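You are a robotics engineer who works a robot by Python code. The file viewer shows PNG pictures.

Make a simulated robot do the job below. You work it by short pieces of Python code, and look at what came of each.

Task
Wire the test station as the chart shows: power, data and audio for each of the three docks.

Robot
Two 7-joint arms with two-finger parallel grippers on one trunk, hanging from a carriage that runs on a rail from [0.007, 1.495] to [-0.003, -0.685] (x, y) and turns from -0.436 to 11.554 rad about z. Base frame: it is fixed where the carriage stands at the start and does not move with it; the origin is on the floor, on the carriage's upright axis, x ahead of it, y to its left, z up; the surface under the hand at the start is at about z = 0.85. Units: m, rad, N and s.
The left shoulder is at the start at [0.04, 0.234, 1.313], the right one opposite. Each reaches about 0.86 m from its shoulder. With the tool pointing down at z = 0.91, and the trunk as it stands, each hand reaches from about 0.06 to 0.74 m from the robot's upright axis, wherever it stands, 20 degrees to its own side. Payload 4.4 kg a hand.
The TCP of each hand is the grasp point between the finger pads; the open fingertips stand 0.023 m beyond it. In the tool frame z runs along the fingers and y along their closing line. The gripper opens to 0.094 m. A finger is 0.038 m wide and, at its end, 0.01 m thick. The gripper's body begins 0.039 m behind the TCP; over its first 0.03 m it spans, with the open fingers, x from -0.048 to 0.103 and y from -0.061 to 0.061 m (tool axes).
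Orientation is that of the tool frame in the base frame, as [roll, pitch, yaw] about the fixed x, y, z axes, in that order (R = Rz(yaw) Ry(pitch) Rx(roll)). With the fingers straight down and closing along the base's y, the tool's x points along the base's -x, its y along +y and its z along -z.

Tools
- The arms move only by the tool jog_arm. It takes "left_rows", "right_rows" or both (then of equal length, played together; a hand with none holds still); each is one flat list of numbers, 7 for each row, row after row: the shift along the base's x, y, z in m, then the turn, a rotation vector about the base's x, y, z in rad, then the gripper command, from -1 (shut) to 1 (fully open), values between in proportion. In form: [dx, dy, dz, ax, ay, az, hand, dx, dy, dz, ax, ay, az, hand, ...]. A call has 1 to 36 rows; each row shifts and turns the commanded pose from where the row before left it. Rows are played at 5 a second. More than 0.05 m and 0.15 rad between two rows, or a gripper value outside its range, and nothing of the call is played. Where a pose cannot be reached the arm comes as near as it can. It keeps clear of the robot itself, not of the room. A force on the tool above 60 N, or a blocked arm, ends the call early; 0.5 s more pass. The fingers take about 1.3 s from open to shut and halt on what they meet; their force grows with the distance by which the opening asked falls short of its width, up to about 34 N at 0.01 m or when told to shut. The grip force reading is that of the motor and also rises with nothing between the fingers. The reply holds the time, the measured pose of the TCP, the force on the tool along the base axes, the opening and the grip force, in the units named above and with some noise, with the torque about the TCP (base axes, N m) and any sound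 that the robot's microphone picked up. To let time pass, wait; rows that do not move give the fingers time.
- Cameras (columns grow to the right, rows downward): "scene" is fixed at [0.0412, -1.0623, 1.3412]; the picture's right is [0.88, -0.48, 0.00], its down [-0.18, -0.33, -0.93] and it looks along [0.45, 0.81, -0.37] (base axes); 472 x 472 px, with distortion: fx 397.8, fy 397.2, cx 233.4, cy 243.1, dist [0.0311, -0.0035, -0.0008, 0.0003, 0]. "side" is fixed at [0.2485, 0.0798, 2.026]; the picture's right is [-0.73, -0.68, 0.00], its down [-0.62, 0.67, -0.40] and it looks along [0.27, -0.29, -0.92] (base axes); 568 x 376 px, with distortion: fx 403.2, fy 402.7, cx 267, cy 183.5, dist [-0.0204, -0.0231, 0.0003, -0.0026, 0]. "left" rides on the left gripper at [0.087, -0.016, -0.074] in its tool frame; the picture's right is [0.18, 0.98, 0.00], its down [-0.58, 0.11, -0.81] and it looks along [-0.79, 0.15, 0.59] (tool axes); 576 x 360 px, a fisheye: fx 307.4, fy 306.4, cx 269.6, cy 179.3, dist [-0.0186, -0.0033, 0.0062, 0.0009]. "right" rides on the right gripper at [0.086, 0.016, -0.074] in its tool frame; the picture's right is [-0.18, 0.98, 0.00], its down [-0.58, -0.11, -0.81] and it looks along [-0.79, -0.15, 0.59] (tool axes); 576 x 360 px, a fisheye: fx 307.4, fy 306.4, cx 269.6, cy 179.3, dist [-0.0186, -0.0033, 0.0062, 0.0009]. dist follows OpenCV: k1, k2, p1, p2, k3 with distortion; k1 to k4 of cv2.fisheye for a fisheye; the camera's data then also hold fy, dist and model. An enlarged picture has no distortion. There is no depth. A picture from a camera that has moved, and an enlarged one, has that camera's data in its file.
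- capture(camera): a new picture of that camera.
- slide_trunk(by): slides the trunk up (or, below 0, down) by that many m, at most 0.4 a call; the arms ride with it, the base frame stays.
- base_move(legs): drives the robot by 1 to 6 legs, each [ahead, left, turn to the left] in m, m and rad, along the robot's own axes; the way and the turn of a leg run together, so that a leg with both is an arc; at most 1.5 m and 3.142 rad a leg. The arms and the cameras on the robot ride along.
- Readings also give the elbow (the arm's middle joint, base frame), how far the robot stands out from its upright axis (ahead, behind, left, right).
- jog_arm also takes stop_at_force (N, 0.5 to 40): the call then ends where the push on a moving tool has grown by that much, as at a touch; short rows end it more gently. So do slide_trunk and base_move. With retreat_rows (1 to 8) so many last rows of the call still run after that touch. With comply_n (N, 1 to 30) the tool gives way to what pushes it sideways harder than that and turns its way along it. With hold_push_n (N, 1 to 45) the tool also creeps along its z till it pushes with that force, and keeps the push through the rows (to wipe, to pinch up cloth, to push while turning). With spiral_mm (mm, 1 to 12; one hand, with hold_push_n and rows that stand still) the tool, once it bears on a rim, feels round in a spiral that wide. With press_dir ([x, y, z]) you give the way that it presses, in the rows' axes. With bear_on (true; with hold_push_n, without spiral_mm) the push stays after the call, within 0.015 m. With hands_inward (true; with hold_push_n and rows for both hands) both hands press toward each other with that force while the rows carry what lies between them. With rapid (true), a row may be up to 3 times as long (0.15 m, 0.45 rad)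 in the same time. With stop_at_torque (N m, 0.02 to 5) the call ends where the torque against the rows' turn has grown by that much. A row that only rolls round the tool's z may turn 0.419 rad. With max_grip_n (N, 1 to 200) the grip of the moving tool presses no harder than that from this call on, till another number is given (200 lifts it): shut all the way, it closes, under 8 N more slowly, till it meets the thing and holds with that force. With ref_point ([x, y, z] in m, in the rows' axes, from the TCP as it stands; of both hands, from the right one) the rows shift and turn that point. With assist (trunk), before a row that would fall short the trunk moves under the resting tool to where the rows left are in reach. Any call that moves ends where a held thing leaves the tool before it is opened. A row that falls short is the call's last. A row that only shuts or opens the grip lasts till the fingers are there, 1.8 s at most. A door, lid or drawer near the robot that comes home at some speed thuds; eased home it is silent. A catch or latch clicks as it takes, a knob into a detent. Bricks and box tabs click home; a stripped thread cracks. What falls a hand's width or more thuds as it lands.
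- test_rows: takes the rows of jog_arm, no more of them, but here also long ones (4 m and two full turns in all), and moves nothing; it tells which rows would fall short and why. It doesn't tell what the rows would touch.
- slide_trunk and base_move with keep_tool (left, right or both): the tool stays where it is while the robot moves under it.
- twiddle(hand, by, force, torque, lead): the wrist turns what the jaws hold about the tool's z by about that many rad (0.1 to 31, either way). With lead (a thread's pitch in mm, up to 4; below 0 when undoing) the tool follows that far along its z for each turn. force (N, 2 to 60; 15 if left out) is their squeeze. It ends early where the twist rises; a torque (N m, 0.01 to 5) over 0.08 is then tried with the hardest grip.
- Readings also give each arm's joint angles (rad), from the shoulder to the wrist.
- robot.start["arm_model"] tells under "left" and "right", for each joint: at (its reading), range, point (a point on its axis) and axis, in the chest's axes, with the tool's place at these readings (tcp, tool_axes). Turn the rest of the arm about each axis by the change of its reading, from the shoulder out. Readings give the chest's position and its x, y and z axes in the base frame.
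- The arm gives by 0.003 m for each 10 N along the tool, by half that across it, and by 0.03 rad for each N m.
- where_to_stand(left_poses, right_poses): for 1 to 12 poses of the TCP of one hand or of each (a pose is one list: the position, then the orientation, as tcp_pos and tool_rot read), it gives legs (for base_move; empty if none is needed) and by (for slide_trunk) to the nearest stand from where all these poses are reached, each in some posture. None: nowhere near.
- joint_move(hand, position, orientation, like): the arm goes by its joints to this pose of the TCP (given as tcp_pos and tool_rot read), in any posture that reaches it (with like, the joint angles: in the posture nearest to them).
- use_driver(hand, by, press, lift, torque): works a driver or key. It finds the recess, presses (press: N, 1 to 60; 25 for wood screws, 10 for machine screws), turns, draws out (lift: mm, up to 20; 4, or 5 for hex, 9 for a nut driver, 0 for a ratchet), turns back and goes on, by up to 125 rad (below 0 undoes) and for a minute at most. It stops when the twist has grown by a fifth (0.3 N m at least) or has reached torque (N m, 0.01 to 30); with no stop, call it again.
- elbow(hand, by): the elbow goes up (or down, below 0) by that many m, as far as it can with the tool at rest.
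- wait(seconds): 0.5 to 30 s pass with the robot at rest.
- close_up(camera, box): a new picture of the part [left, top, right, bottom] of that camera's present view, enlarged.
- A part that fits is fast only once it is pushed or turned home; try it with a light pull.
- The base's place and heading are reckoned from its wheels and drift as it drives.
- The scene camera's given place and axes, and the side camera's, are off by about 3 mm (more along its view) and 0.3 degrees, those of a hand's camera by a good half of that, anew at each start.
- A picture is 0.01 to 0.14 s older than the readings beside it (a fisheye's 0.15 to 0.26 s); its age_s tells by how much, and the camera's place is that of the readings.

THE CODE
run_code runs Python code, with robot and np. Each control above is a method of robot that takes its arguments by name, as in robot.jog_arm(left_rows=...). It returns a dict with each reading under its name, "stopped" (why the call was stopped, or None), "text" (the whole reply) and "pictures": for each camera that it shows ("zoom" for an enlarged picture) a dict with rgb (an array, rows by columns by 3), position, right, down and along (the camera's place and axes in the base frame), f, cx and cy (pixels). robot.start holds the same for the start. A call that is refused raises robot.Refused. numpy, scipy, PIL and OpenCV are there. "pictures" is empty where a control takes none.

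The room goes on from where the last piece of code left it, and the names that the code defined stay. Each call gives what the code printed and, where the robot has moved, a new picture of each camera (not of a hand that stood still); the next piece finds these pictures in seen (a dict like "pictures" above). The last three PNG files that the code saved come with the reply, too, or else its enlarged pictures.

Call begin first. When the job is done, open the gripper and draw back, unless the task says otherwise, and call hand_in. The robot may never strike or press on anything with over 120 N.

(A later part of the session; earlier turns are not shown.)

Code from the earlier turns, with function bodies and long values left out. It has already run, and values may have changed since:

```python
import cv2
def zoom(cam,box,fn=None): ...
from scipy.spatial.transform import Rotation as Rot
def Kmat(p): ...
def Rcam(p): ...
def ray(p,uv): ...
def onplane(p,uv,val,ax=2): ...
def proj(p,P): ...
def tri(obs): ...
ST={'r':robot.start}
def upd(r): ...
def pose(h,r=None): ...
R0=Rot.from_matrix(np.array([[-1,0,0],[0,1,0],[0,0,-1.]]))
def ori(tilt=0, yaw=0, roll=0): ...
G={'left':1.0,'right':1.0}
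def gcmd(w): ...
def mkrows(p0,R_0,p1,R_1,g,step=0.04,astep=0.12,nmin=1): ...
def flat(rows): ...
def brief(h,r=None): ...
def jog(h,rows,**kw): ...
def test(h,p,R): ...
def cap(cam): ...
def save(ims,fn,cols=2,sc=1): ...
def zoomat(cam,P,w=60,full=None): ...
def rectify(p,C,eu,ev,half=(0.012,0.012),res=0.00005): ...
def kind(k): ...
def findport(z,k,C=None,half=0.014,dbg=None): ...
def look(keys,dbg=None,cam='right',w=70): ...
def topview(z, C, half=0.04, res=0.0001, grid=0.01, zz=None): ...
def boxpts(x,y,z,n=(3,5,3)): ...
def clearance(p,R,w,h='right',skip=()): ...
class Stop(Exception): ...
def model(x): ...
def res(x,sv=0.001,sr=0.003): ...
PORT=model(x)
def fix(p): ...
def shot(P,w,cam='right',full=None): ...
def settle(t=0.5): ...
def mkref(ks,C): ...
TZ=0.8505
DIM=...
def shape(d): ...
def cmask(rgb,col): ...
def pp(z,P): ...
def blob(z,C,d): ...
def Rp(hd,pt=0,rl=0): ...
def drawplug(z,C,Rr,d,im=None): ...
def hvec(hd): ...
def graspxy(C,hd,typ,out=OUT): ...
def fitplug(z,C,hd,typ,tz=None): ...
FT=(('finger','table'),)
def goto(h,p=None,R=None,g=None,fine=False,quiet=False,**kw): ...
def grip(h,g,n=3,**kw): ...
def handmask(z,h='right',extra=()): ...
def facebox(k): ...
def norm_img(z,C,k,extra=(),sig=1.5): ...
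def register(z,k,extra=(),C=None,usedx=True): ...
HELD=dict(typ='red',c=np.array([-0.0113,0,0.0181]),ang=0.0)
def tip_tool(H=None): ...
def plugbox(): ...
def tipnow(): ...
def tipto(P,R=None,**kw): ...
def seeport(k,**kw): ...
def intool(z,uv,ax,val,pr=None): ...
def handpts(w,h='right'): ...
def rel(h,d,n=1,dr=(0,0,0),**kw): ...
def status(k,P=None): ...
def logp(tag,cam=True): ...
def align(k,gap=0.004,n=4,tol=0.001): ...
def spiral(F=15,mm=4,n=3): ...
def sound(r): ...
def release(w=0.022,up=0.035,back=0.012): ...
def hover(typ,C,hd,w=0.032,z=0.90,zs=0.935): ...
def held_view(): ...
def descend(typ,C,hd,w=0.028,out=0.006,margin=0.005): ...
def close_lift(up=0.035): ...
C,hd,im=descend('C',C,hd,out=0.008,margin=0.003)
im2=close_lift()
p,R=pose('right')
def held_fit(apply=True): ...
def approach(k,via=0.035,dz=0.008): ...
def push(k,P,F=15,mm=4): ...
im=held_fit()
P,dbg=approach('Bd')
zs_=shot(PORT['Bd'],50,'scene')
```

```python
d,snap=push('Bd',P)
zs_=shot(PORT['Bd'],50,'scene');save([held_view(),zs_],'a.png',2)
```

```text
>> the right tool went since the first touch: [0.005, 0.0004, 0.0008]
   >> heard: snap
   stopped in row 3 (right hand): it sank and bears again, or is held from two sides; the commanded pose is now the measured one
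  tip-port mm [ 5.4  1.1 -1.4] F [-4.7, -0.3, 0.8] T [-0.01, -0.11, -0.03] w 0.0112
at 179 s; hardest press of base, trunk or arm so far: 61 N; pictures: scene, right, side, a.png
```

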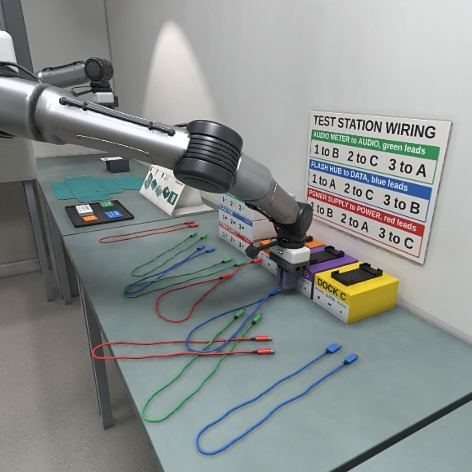

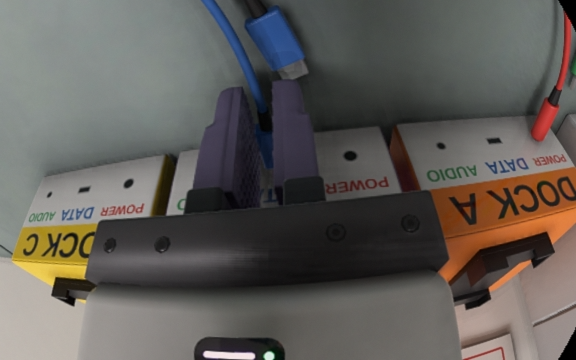

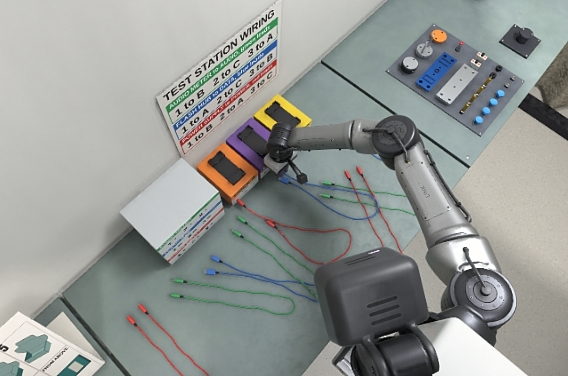

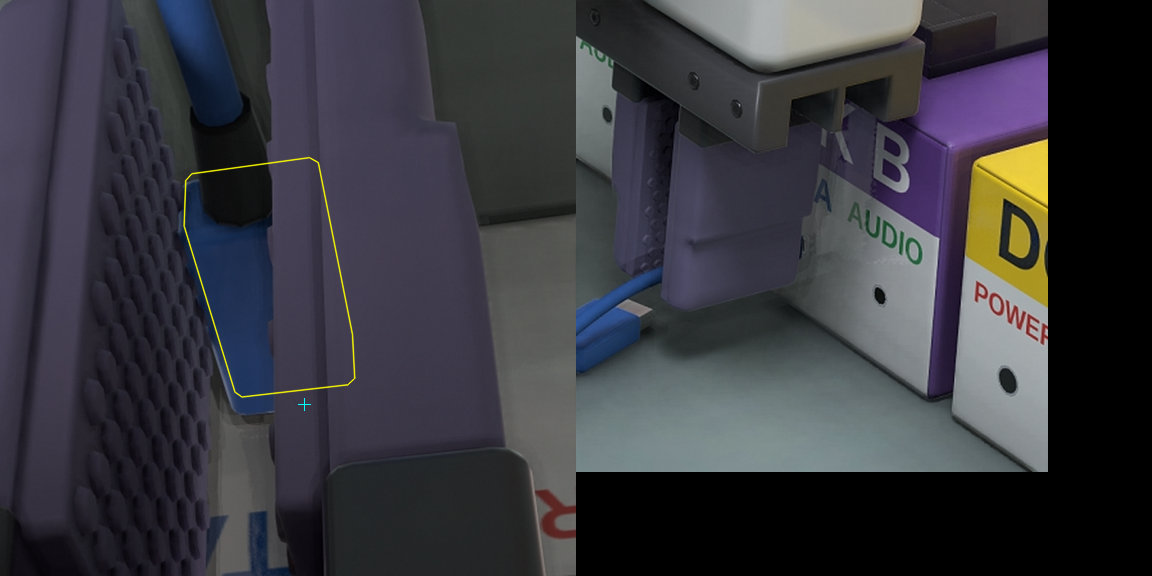

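```python
def camtool():
    r=settle();f=cap('right');p,R=pose('right')
    return R.inv().apply(f['position']-p),R.inv().as_matrix()@Rcam(f)
for i in range(3): print(camtool()[0],pose('right')[0])
print(robot.capture(camera='right').keys())
def tug(k,P,F=2.0):
    x0=tipnow()[0]
    for i in range(10):
        r=rel('right',[-0.0006,0,0],1);sound(r);r=settle(0.7);sound(r)
        if r['right_mean force'][0]>F or tipnow()[0]<x0-0.002: break
    f=np.array(r['right_mean force']);mv=tipnow()[0]-x0
    print('  tug: F',f,'moved %.1f mm'%(mv*1000))
    rel('right',f*0.0002,1);settle()
    return f[0]>F and mv>-0.001
print(tug('Bd',P))
release()
goto('right',[0.555,-0.375,0.925],ori(5,15),g=gcmd(0.07))
z=shot(PORT['Bd']+[-0.012,0,0],80)
goto('right',[0.42,-0.28,1.12],ori(-25,0),g=1);settle(1.0)
def survey(fn='b.png',cams=('right',),C=(0.42,-0.2),half=(0.5,0.26),res=0.001):
    out=[]
    for c in cams:
        f=cap(c);f=fix(f) if c=='right' else f
        im,back=rectify(f,[C[0],C[1],0.853],[0,-1,0],[-1,0,0],half,res);im=im.copy();nv,nu=im.shape[:2]
        for gx in np.arange(0.1,0.75,0.1):
            j=int((C[0]-gx)/res+nv/2);cv2.putText(im,'%.1f'%gx,(0,j+4),0,0.45,(255,255,0),1)
            for gy in np.arange(-0.8,0.5,0.1):
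                i=int((C[1]-gy)/res+nu/2);cv2.circle(im,(i,j),2,(255,255,0),-1);cv2.putText(im,'%.1f'%gy,(i-14,nv-4),0,0.45,(255,255,0),1)
        out.append(im)
    save(out,fn,1)
save([z],'a.png');survey(cams=('right','scene'))
```

```text
[ 0.0866  0.0161 -0.0757] [ 0.5877 -0.3537  0.8902]
[ 0.0866  0.0161 -0.0757] [ 0.5877 -0.3537  0.8902]
[ 0.0866  0.0161 -0.0757] [ 0.5877 -0.3537  0.8902]
dict_keys(['stopped', 'text', 'taken', 'pictures'])
  tug: F [ 3.12 -1.54 -4.21] moved -0.0 mm
True
right t=195.0 [ 0.5531 -0.3747  0.9247] tilt/roll/yaw [ 5.2  0.3 14.8] F [0.7, -0.4, 0.5] w 0.0704 g 0.0 
right t=197.4 [ 0.4242 -0.2799  1.1207] tilt/roll/yaw [-25.2   0.    0.5] F [1.2, -0.1, 0.9] w 0.0942 g 0.1
at 198 s; hardest press of base, trunk or arm so far: 61 N; pictures: scene, right, side, a.png, b.png
```

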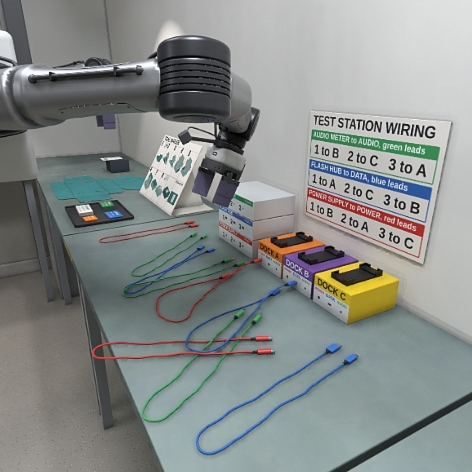

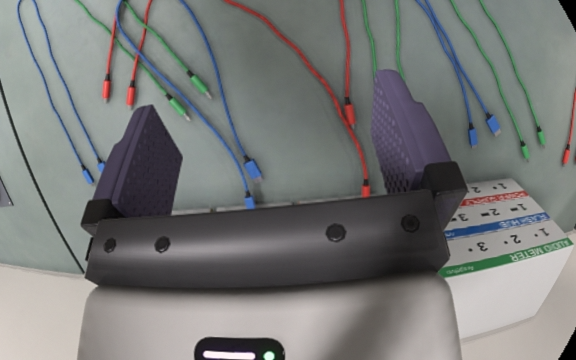

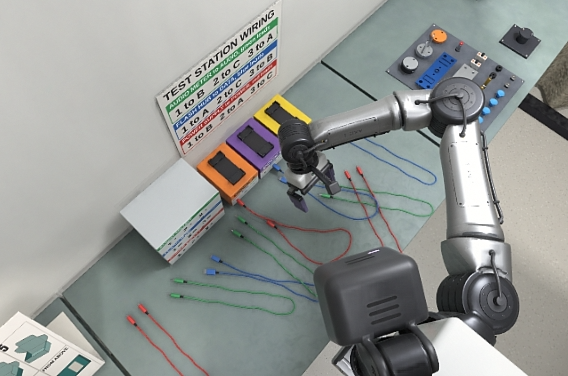

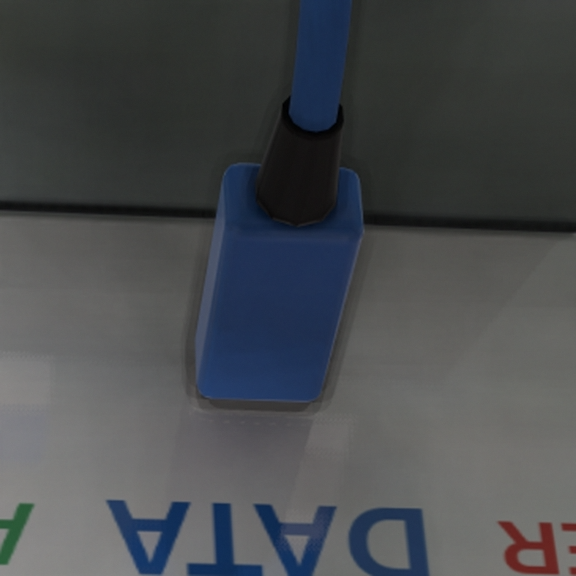

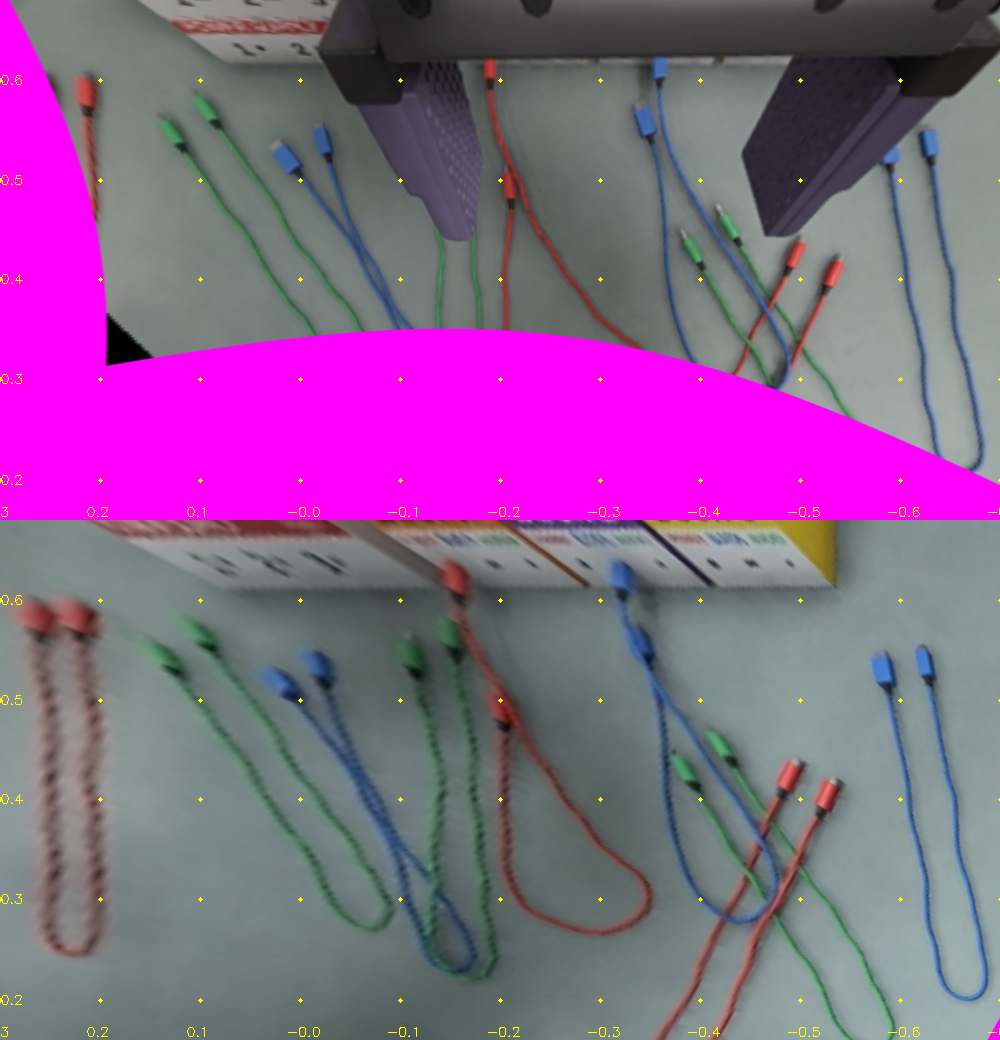

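```python
CT=camtool()
_shot=shot
def shot(P,w,cam='right',full=None):
    z=zoomat(cam,P,w,full)
    t={h:pose(h) for h in('left','right')}
    if cam=='right':
        R=Rot.from_matrix(Rcam(z)@CT[1].T);t['right']=(z['position']-R.apply(CT[0]),R);z=fix(z)
    z['tcp']=t; z['w']={h:ST['r'][h+'_width'] for h in('left','right')}
    return z
def seeport(k,**kw):
    z=shot(PORT[k]+[0,0,-0.002],300)
    P,info,dbg=register(z,k,plugbox(),**kw)
    p,R=z['tcp']['right'];t=p+R.apply(tip_tool())
    print('  port',k,'shift',((P-PORT[k])*1000).round(1),'port-tip mm',((P-t)*1000).round(1),info['n'],info['med'],info['gain'])
    return P+(tipnow()-t),dbg
def peek(C,half=0.07,fn='a.png',w=300):
    z=shot([C[0],C[1],0.854],w);im=topview(z,[C[0],C[1],0.854],half,half/350,0.02)
    if fn: save([im],fn)
    return im
goto('right',[0.45,-0.21,0.96],ori(0,0),g=gcmd(0.07))
goto('right',[0.445,-0.21,0.92],ori(-10,0))
peek([0.47,-0.21]);
```

```text
right t=200.8 [ 0.4466 -0.2112  0.9597] tilt/roll/yaw [ 0.1  0.1 -0.1] F [0.6, -0.2, -0.1] w 0.0701 g 0.1 
right t=202.2 [ 0.4461 -0.2096  0.9173] tilt/roll/yaw [-9.9 -0.2 -0.1] F [-0.1, 1.3, 0.0] w 0.0701 g 0.1
at 202 s; hardest press of base, trunk or arm so far: 61 N; pictures: scene, right, side, a.png
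```

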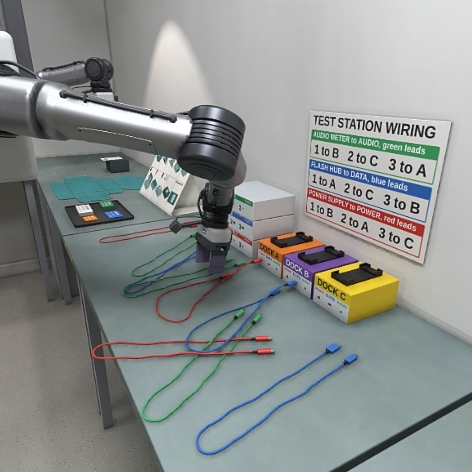

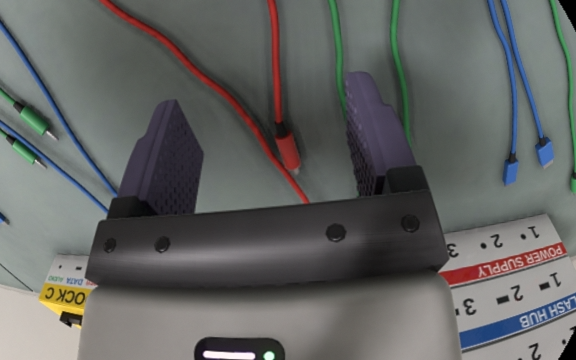

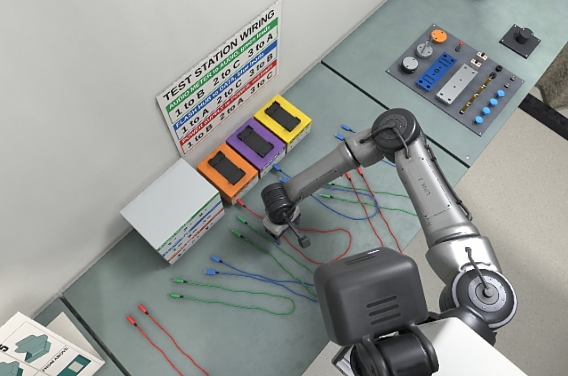

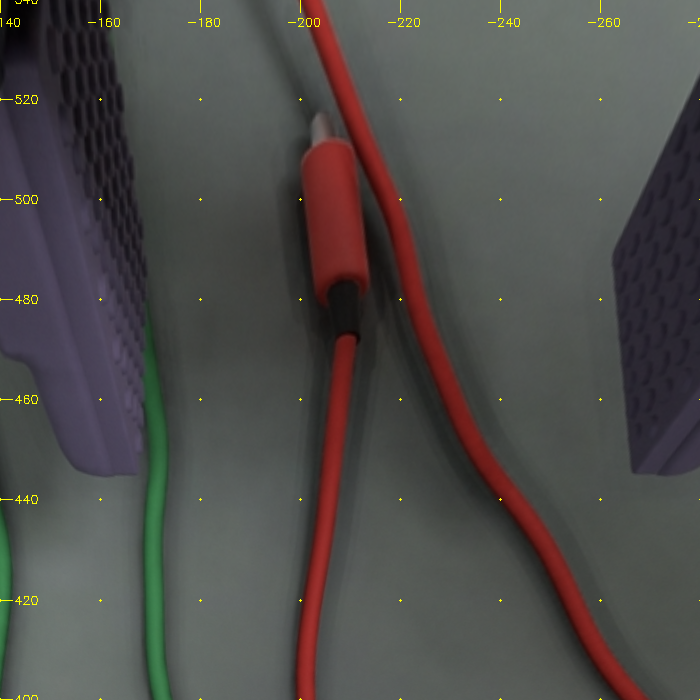

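```python
def pinch(C,hd,w=0.016,wg=0.001):
    goto('right',[C[0],C[1],0.90],ori(0,hd),g=gcmd(w),quiet=True)
    goto('right',[C[0],C[1],0.879],ori(0,hd),quiet=True,skip=FT,step=0.012)
    upd(robot.jog_arm(right_rows=flat([[0]*6+[G['right']]]*8),hold_push_n=2.5));settle();brief('right')
    grip('right',gcmd(wg),5);settle();brief('right')
def letgo(w=0.022,up=0.04):
    grip('right',gcmd(w),4);p,R=pose('right');goto('right',p+[0,0,up],skip=FT,step=0.015,quiet=True,margin=0.001)
pinch([0.432,-0.204],-8)
goto('right',[0.432,-0.204,0.878],skip=FT,quiet=True)
goto('right',[0.345,-0.222,0.877],ori(0,0),skip=FT,step=0.012)
letgo()
goto('right',[0.39,-0.22,0.93],ori(-10,0),g=gcmd(0.08))
peek([0.41,-0.22],0.09);
```

```text
right t=207.3 [ 0.431  -0.2034  0.873 ] tilt/roll/yaw [-0.  -0.1 -8.1] F [-1.5, -0.6, 3.3] w 0.0157 g 0.2 
right t=209.4 [ 0.4314 -0.2035  0.873 ] tilt/roll/yaw [-0.1  0.  -8.1] F [-0.5, -0.3, 2.4] w 0.003 g 34.3 
right t=213.3 [ 0.3432 -0.2237  0.8796] tilt/roll/yaw [ 0.1  0.1 -0.2] F [0.6, 0.1, 0.2] w 0.003 g 33.9 
right t=219.3 [ 0.3906 -0.2182  0.9309] tilt/roll/yaw [-10.3   0.1   0. ] F [1.0, 0.2, 0.5] w 0.0795 g 0.1
at 219 s; hardest press of base, trunk or arm so far: 61 N; pictures: scene, right, side, a.png
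```

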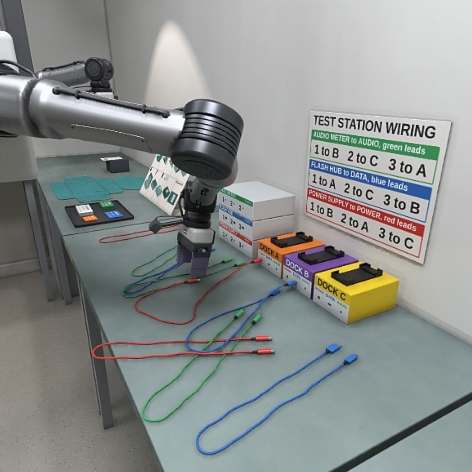

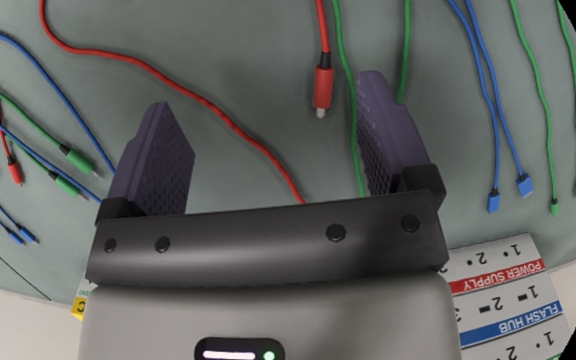

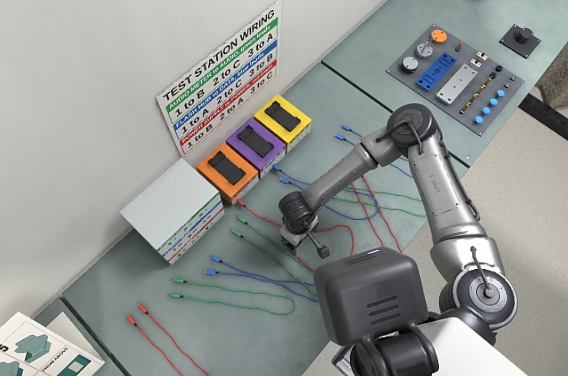

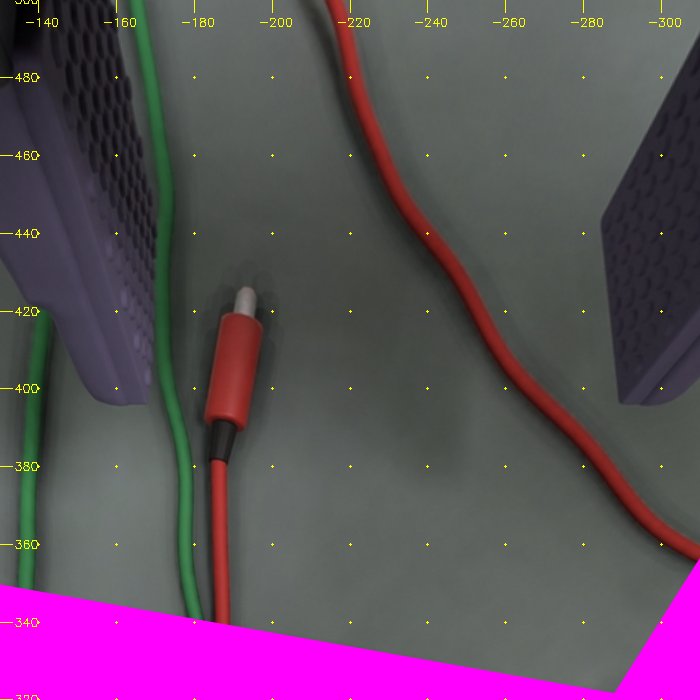

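```python
_jog=jog
def jog(h,rows,**kw):
    a=np.array(rows)
    if np.abs(a[:,:3].sum(0)).max()>0.03 or np.abs(a[:,3:6].sum(0)).max()>0.15:
        t=robot.test_rows(**{h+'_rows':flat(rows[:36])})['text']
        if 'every row is in reach' not in t: raise Stop('reach: '+t)
    return _jog(h,rows,**kw)
def plugto(C,hd,zz,**kw):
    R=ori(HELD['ang'],hd);p=np.array([C[0],C[1],zz])-R.apply(HELD['c']);return goto('right',p,R,**kw)
def place(C,hd,zt=0.90):
    H=DIM[HELD['typ']]['H']
    plugto(C,hd,zt,quiet=True,step=0.025);plugto(C,hd,TZ+H/2+0.002,skip=FT,step=0.012,quiet=True);letgo(0.024)
C,hd,im=hover('C',[0.539,-0.022],15)
C,hd,im=descend('C',C,hd,w=0.024)
im2=close_lift()
save([im,im2],'a.png')
print(test('right',[0.48,0.155,0.92],ori(0,40)))
```

```text
plug [ 0.5396 -0.0196  0.854 ] 16.1 rms 0.22
  low: tool [-14.6   3.2  22.6] out 7.8 hd 15.4 rms 0.23
  low: tool [-12.1  -0.8  22.9] out 5.3 hd 15.7 rms 0.20
right t=228.9 [ 0.5272 -0.0225  0.8735] tilt/roll/yaw [-0.   0.  15.4] F [-1.5, -1.2, 2.7] w 0.0244 g 0.1 
  down: tool [-10.6  -1.3  19.5] out 3.9 hd 15.5 rms 0.22 Fz [-0.96, -0.49, 2.7]
right t=232.5 [ 0.5248 -0.0248  0.9068] tilt/roll/yaw [-0.   0.  15.3] F [-0.6, -0.2, 0.2] w 0.0107 g 34.4 
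every row is in reach
at 232 s; hardest press of base, trunk or arm so far: 61 N; pictures: scene, right, side, a.png
```

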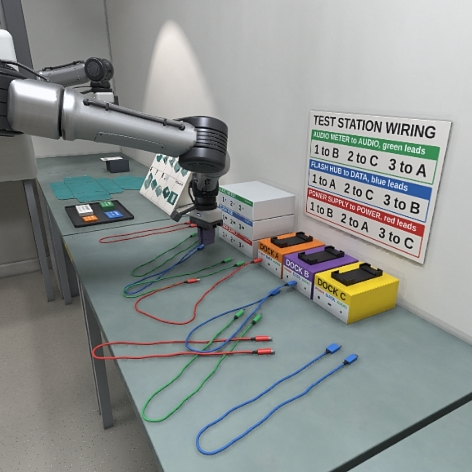

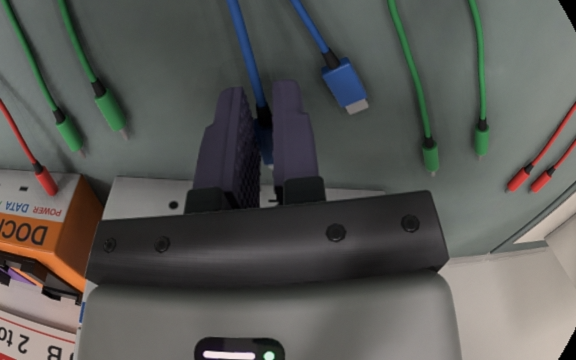

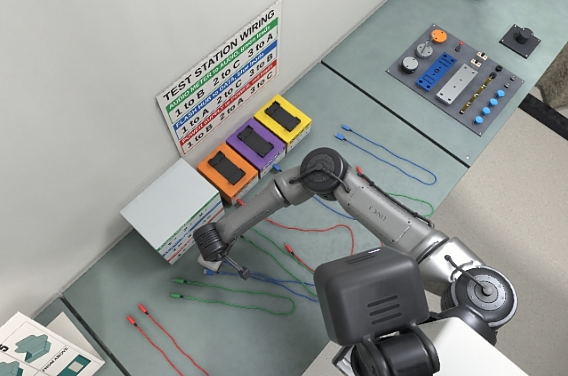

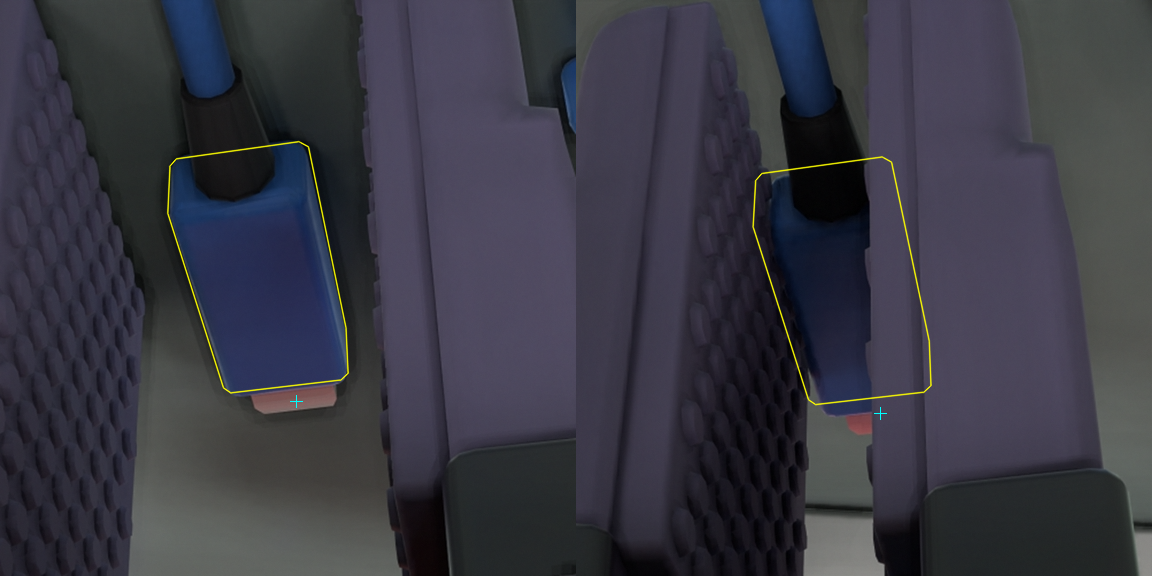

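```python
def held_fit(apply=True):
    p,R=pose('right');d=DIM[HELD['typ']];z=shot(p+R.apply(HELD['c']),110);p,R=z['tcp']['right']
    a=HELD['ang'];Rr=R*R0.inv()*Rot.from_euler('y',a,degrees=True)
    m=cmask(z['rgb'],d['col']);m=cv2.morphologyEx(m,cv2.MORPH_OPEN,np.ones((5,5),np.uint8))
    def hull(dz):
        mm=np.zeros(m.shape,np.uint8);cv2.fillConvexPoly(mm,cv2.convexHull(np.round(pp(z,p+R.apply(HELD['c']+[0,0,dz])+Rr.apply(shape(d)))).astype(np.int32)),1);return mm
    m&=cv2.dilate(hull(0),np.ones((61,21),np.uint8))
    rows=np.nonzero(m.any(1))[0]
    if len(rows)==0: print('  held plug not seen');return z['rgb']
    j=rows.max();cols=np.nonzero(m[j-3])[0];i=int(cols.max()-3);j=np.nonzero(m[:,i])[0].max()
    ds=np.arange(-0.005,0.005,0.0001);es=[]
    for dz in ds:
        c=np.nonzero(hull(dz)[:,i])[0];es.append(abs(c.max()-1-j) if len(c) else 999)
    dz=ds[np.argmin(es)];print('  held dz %.1f mm'%(dz*1000))
    if apply: HELD['c']=HELD['c']+[0,0,dz]
    im=drawplug(z,p+R.apply(HELD['c']),Rr,d);cv2.circle(im,(i,int(j)),4,(255,0,255),1)
    return im
def held_view(): return held_fit(False)
place([0.49,0.165],40)
goto('right',[0.47,0.14,0.94],ori(0,30),g=gcmd(0.07),quiet=True)
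im1=peek([0.5,0.14],0.09,None)
C,hd,im=hover('red',[0.404,-0.1905],-8,w=0.06)
save([im1,im],'a.png')
```

```text
plug [ 0.4019 -0.1889  0.8558] -9.7 rms 0.07
at 245 s; hardest press of base, trunk or arm so far: 61 N; pictures: scene, right, side, a.png
```

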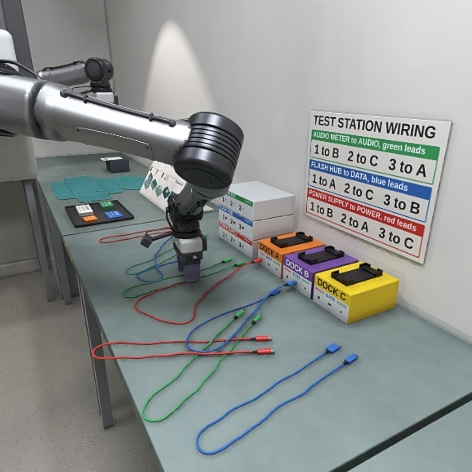

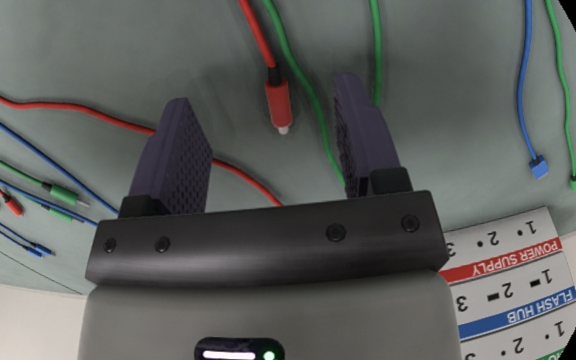

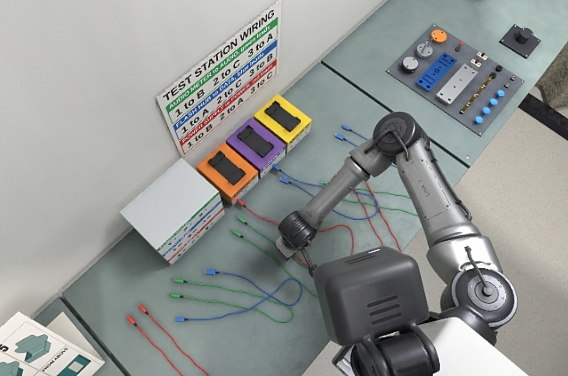

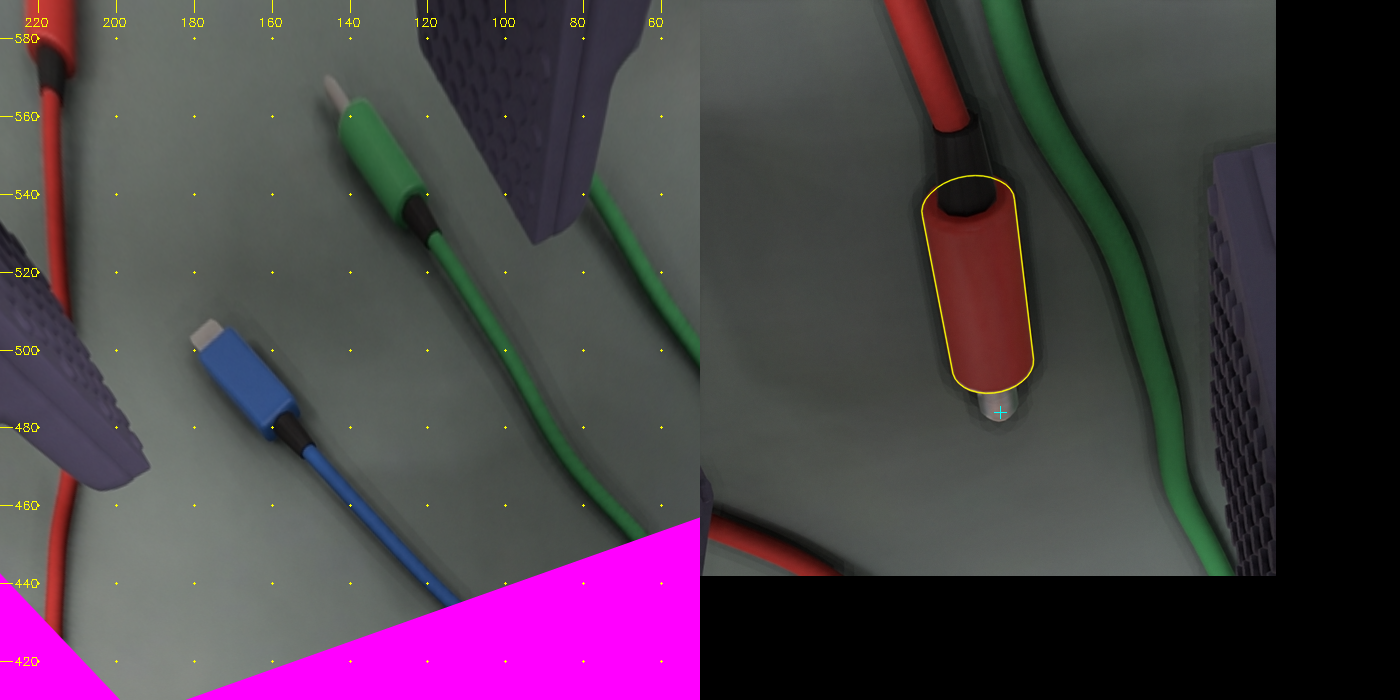

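```python
def slide(g,hd=None,step=0.004):
    p,R=pose('right');R1=R if hd is None else ori(0,hd)
    rows=mkrows(p,R,[g[0],g[1],p[2]],R1,G['right'],step,0.05)
    r=upd(robot.jog_arm(right_rows=flat(rows+[[0]*6+[G['right']]]*2),hold_push_n=2));settle();brief('right')
def touchdown(g,hd,w):
    goto('right',[g[0],g[1],0.90],ori(0,hd),g=gcmd(w),quiet=True)
    goto('right',[g[0],g[1],0.881],ori(0,hd),quiet=True,skip=FT,step=0.012,fine=True)
    upd(robot.jog_arm(right_rows=flat([[0]*6+[G['right']]]*8),hold_push_n=2.5));settle();brief('right')
def lowfit(typ,C,hd):
    z=shot(C,110);p,R=z['tcp']['right'];tz=p[2]-0.023
    C,hd,rms,im=fitplug(z,C,hd,typ,tz);c=R.inv().apply(C-p)
    print('  down: tool',(c*1000).round(1),'out %.1f'%((-c[0]+DIM[typ]['L']/2-0.019)*1000),'hd %.1f'%hd,'rms %.2f'%rms)
    HELD.update(typ=typ,c=np.array([c[0],0,c[2]]),ang=0.0)
    return C,hd,im
touchdown([0.443,-0.199],-6,0.024)
slide(graspxy(C,hd,'red',0.007),hd)
C,hd,im=lowfit('red',C,hd)
save([im],'a.png')
```

```text
right t=254.2 [ 0.4435 -0.1993  0.8743] tilt/roll/yaw [ 0.1 -0.2 -6.4] F [0.6, -0.5, -0.2] w 0.024 g 0.1 
right t=258.5 [ 0.3879 -0.1883  0.8737] tilt/roll/yaw [-0.1  0.1 -9.6] F [0.1, -0.8, 0.1] w 0.024 g 0.0 
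  down: tool [-11.6   2.2  17.7] out 5.1 hd -10.1 rms 0.13
at 259 s; hardest press of base, trunk or arm so far: 61 N; pictures: scene, right, side, a.png
```

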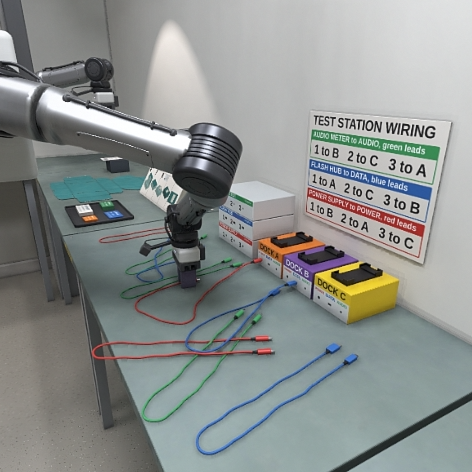

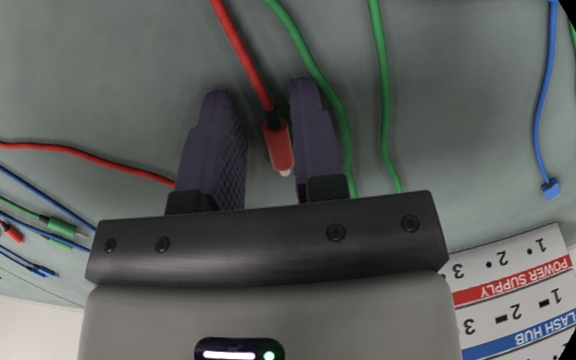

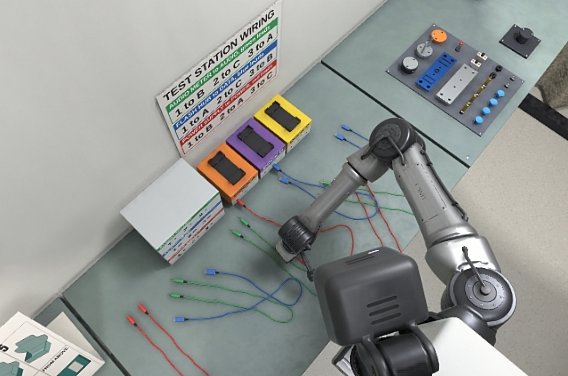

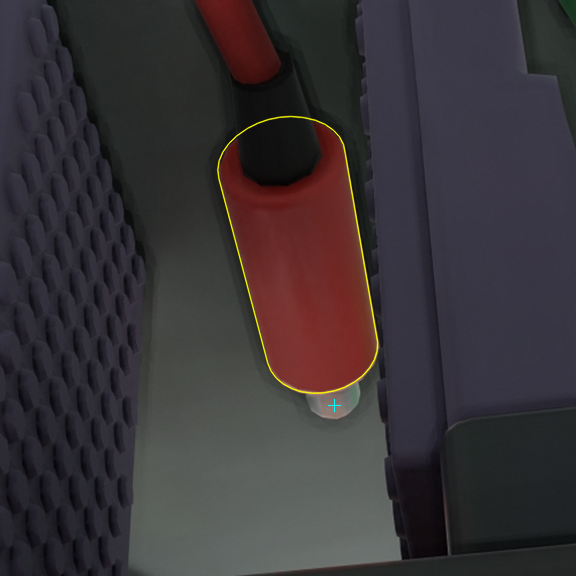

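```python
slide(graspxy(C,hd,'red',0.0105),hd,0.002)
C,hd,im=lowfit('red',C,hd)
im2=close_lift()
im3=held_fit()
save([im,im3],'a.png')
V=np.array([0.42,-0.06,1.0])
for psi in (60,75,90):
    RL=ori(90,psi+180);pl=V+hvec(psi)*0.06
    print(psi,'R:',test('right',V-ori(0,psi).apply(tip_tool()),ori(0,psi)),'| R22:',test('right',V-ori(22,psi).apply(tip_tool()),ori(22,psi)))
    print('   L:',test('left',pl,RL))
```

```text
right t=260.8 [ 0.384  -0.1812  0.8725] tilt/roll/yaw [ -0.1  -0.1 -10.2] F [0.5, 0.6, 0.8] w 0.024 g 0.0 
  down: tool [-17.   -2.5  17.7] out 10.5 hd -10.4 rms 0.12
right t=264.2 [ 0.3792 -0.1816  0.9077] tilt/roll/yaw [ -0.1  -0.1 -10.2] F [0.1, 0.5, -0.4] w 0.0096 g 34.8 
  held dz -1.8 mm
  held dz -1.8 mm
60 R: every row is in reach | R22: every row is in reach
   L: every row is in reach
75 R: every row is in reach | R22: every row is in reach
   L: every row is in reach
90 R: right hand would fall short: row 6 (row 6: joint 7 at its end (1 is at the shoulder); short by 0.009 m and 0.122 rad; another posture of the arm reaches the last pose; with assist the robot looks for a place from which the rows are in reach) | R22: right hand would fall short: row 6 (row 6: joint 3, 7 at its end (1 is at the shoulder); short by 0.007 m and 0.087 rad; another posture of the arm reaches the last pose; with assist the robot looks for a place from which the rows are in reach)
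   L: every row is in reach
at 264 s; hardest press of base, trunk or arm so far: 61 N; pictures: scene, right, side, a.png
```

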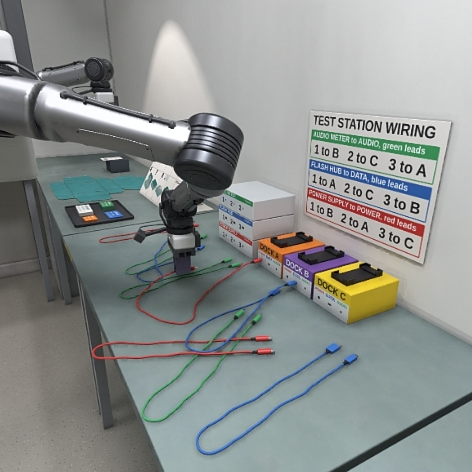

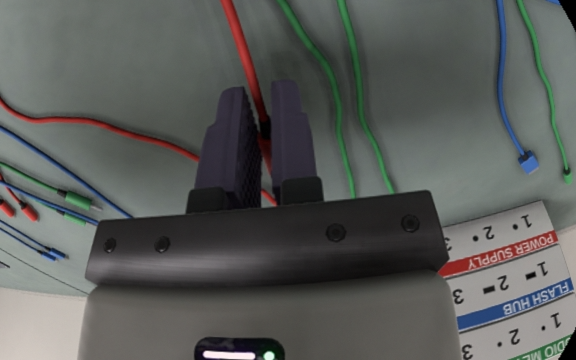

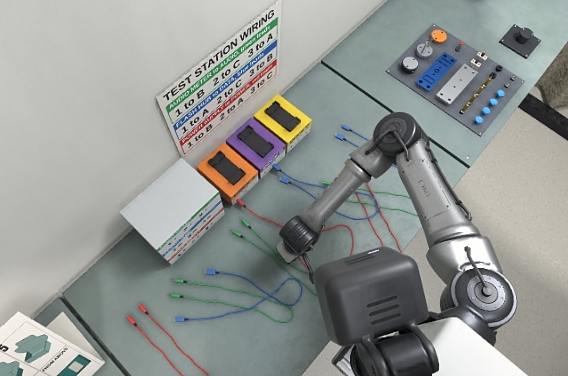

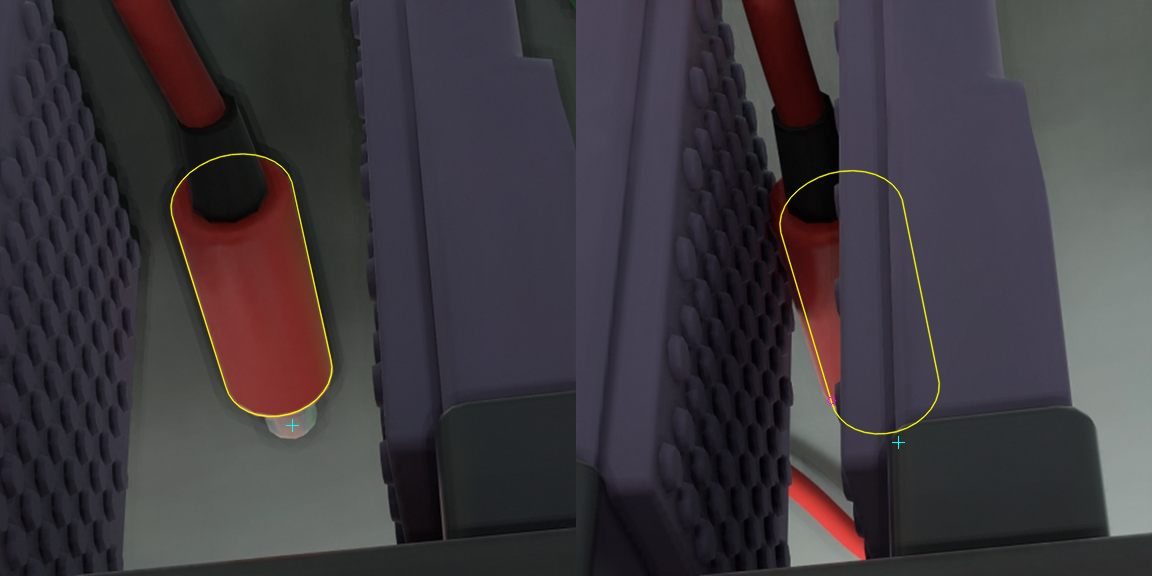

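```python
HELD['c']=HELD['c']+[0,0,0.0018]
V=np.array([0.40,-0.06,1.02]);PSI=65   # V: front face of the plug body
def front_tool():
    a=np.radians(HELD['ang']);return HELD['c']+DIM[HELD['typ']]['L']/2*np.array([-np.cos(a),0,np.sin(a)])
RL=ori(90,PSI+180)
goto('left',[0.42,0.25,1.15],ori(45,-70),g=gcmd(0.04))
goto('left',V+hvec(PSI)*0.11,RL)
R=ori(0,PSI);p=V-R.apply(front_tool())
goto('right',[0.38,-0.16,0.97],ori(0,20),step=0.025)
goto('right',p,R,step=0.025)
goto('left',V+hvec(PSI)*0.05,RL,step=0.02)
zl=shot(V,130,'left');zs_=shot(V+[0,0,0.02],110,'scene')
def mark(z,Ps,im=None):
    im=z['rgb'].copy() if im is None else im
    for u in pp(z,np.array(Ps)): cv2.drawMarker(im,(int(u[0]),int(u[1])),(0,255,255),cv2.MARKER_CROSS,12,1)
    return im
p,R=pose('right')
save([drawplug(zl,p+R.apply(HELD['c']),R*R0.inv(),DIM['red']),zs_],'a.png')
```

```text
left t=267.5 [0.4204 0.2504 1.1503] tilt/roll/yaw [ 45.1  -0.  -69.8] F [0.4, 0.5, 0.6] w 0.0404 g 0.1 
left t=270.5 [0.4451 0.0357 1.0245] tilt/roll/yaw [  90.1    0.1 -115. ] F [1.0, 0.3, 0.0] w 0.0404 g 0.1 
right t=272.5 [ 0.3794 -0.1585  0.972 ] tilt/roll/yaw [ 0.1  0.  20.2] F [-0.1, -0.5, 0.1] w 0.0096 g 33.5 
right t=275.1 [ 0.3886 -0.0906  1.0351] tilt/roll/yaw [-0.1 -0.4 65. ] F [0.0, 0.0, -0.6] w 0.0096 g 34.0 
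left t=276.6 [ 0.4235 -0.0132  1.0178] tilt/roll/yaw [  90.    0. -115.] F [0.0, -0.4, 0.7] w 0.0404 g 0.0
at 277 s; hardest press of base, trunk or arm so far: 61 N; pictures: scene, right, left, side, a.png
```

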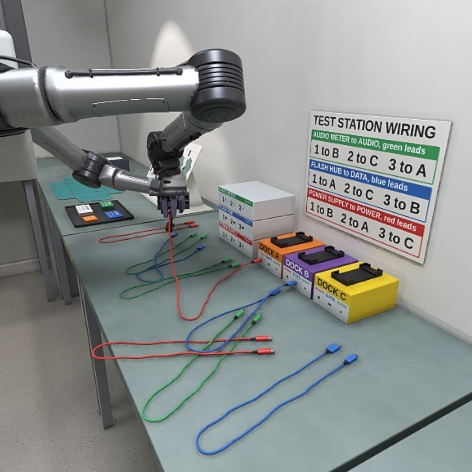

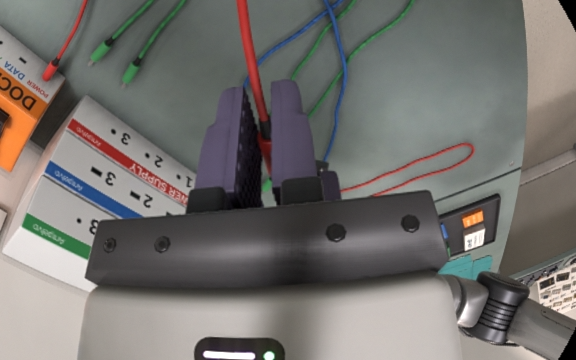

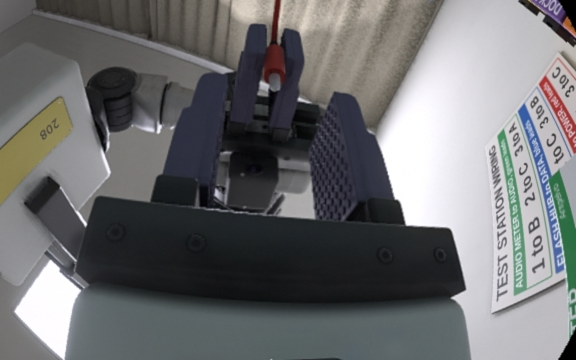

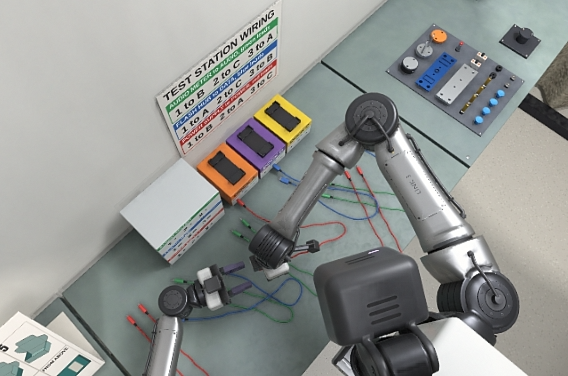

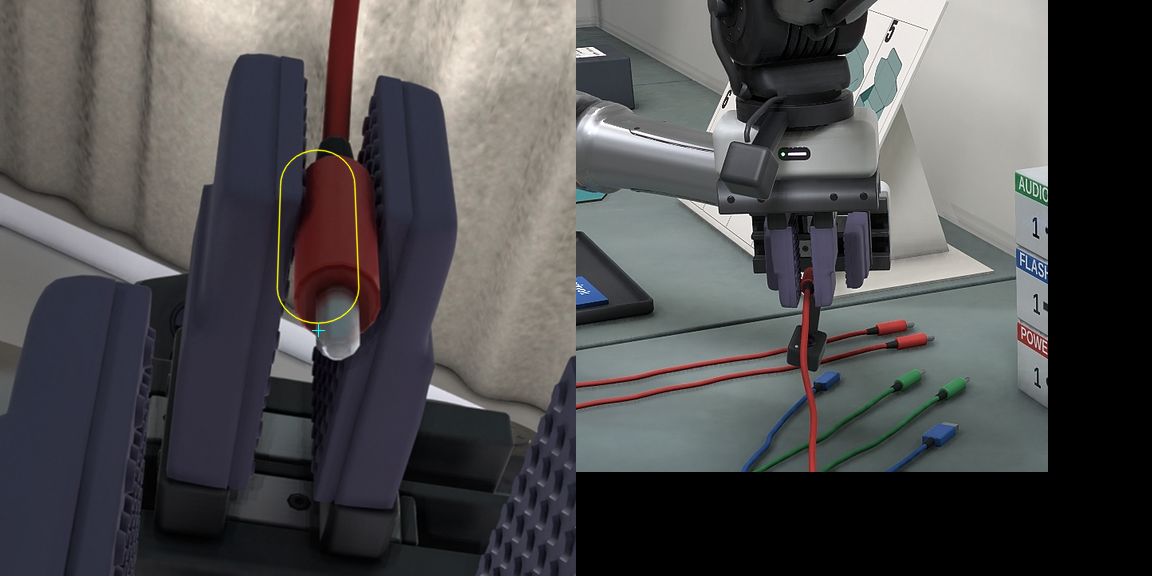

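```python
fl=cap('left');pl,Rl=pose('left');CTL=(Rl.inv().apply(fl['position']-pl),Rl.inv().as_matrix()@Rcam(fl));print(CTL[0])
ims=[]
def screws(cam,uvs):
    out=[]
    for u in uvs:
        z=zoom(cam,[u[0]-24,u[1]-24,u[0]+24,u[1]+24]);z=fix(z) if cam=='right' else z
        g=cv2.GaussianBlur(z['rgb'].astype(float).mean(2),(0,0),3);t=np.median(g)
        m=(g<t-0.35*(t-g[200:380,200:380].min())).astype('u1');m=cv2.morphologyEx(m,cv2.MORPH_CLOSE,np.ones((25,25),'u1'))
        n,lab,st,ce=cv2.connectedComponentsWithStats(m);i=min(range(1,n),key=lambda i:np.linalg.norm(ce[i]-288))
        c=(st[i,0]+st[i,2]/2,st[i,1]+st[i,3]/2);out.append(intool(z,c,0,0.027,pose(cam)))
        im=np.clip(z['rgb']*3.,0,255).astype('u1');cv2.circle(im,(int(c[0]),int(c[1])),6,(255,255,0),-1);ims.append(cv2.resize(im,(200,200)))
    return np.array(out)*1000
print(screws('left',[(116,232),(197,243),(385,256),(439,255)]))
print(screws('right',[(109,245),(162,244),(336,233),(410,223)]))
save(ims,'a.png',4)
```

```text
[ 0.0872 -0.0153 -0.075 ]
[[ 27.     -37.8963 -48.9232]
 [ 27.     -19.7239 -48.981 ]
 [ 27.      24.3712 -49.3422]
 [ 27.      42.563  -49.4152]]
[[ 27.     -34.3895 -47.2983]
 [ 27.     -17.9164 -47.2506]
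 [ 27.      22.3141 -47.1783]
 [ 27.      40.1246 -43.9379]]
at 277 s; hardest press of base, trunk or arm so far: 61 N; pictures: a.png
```

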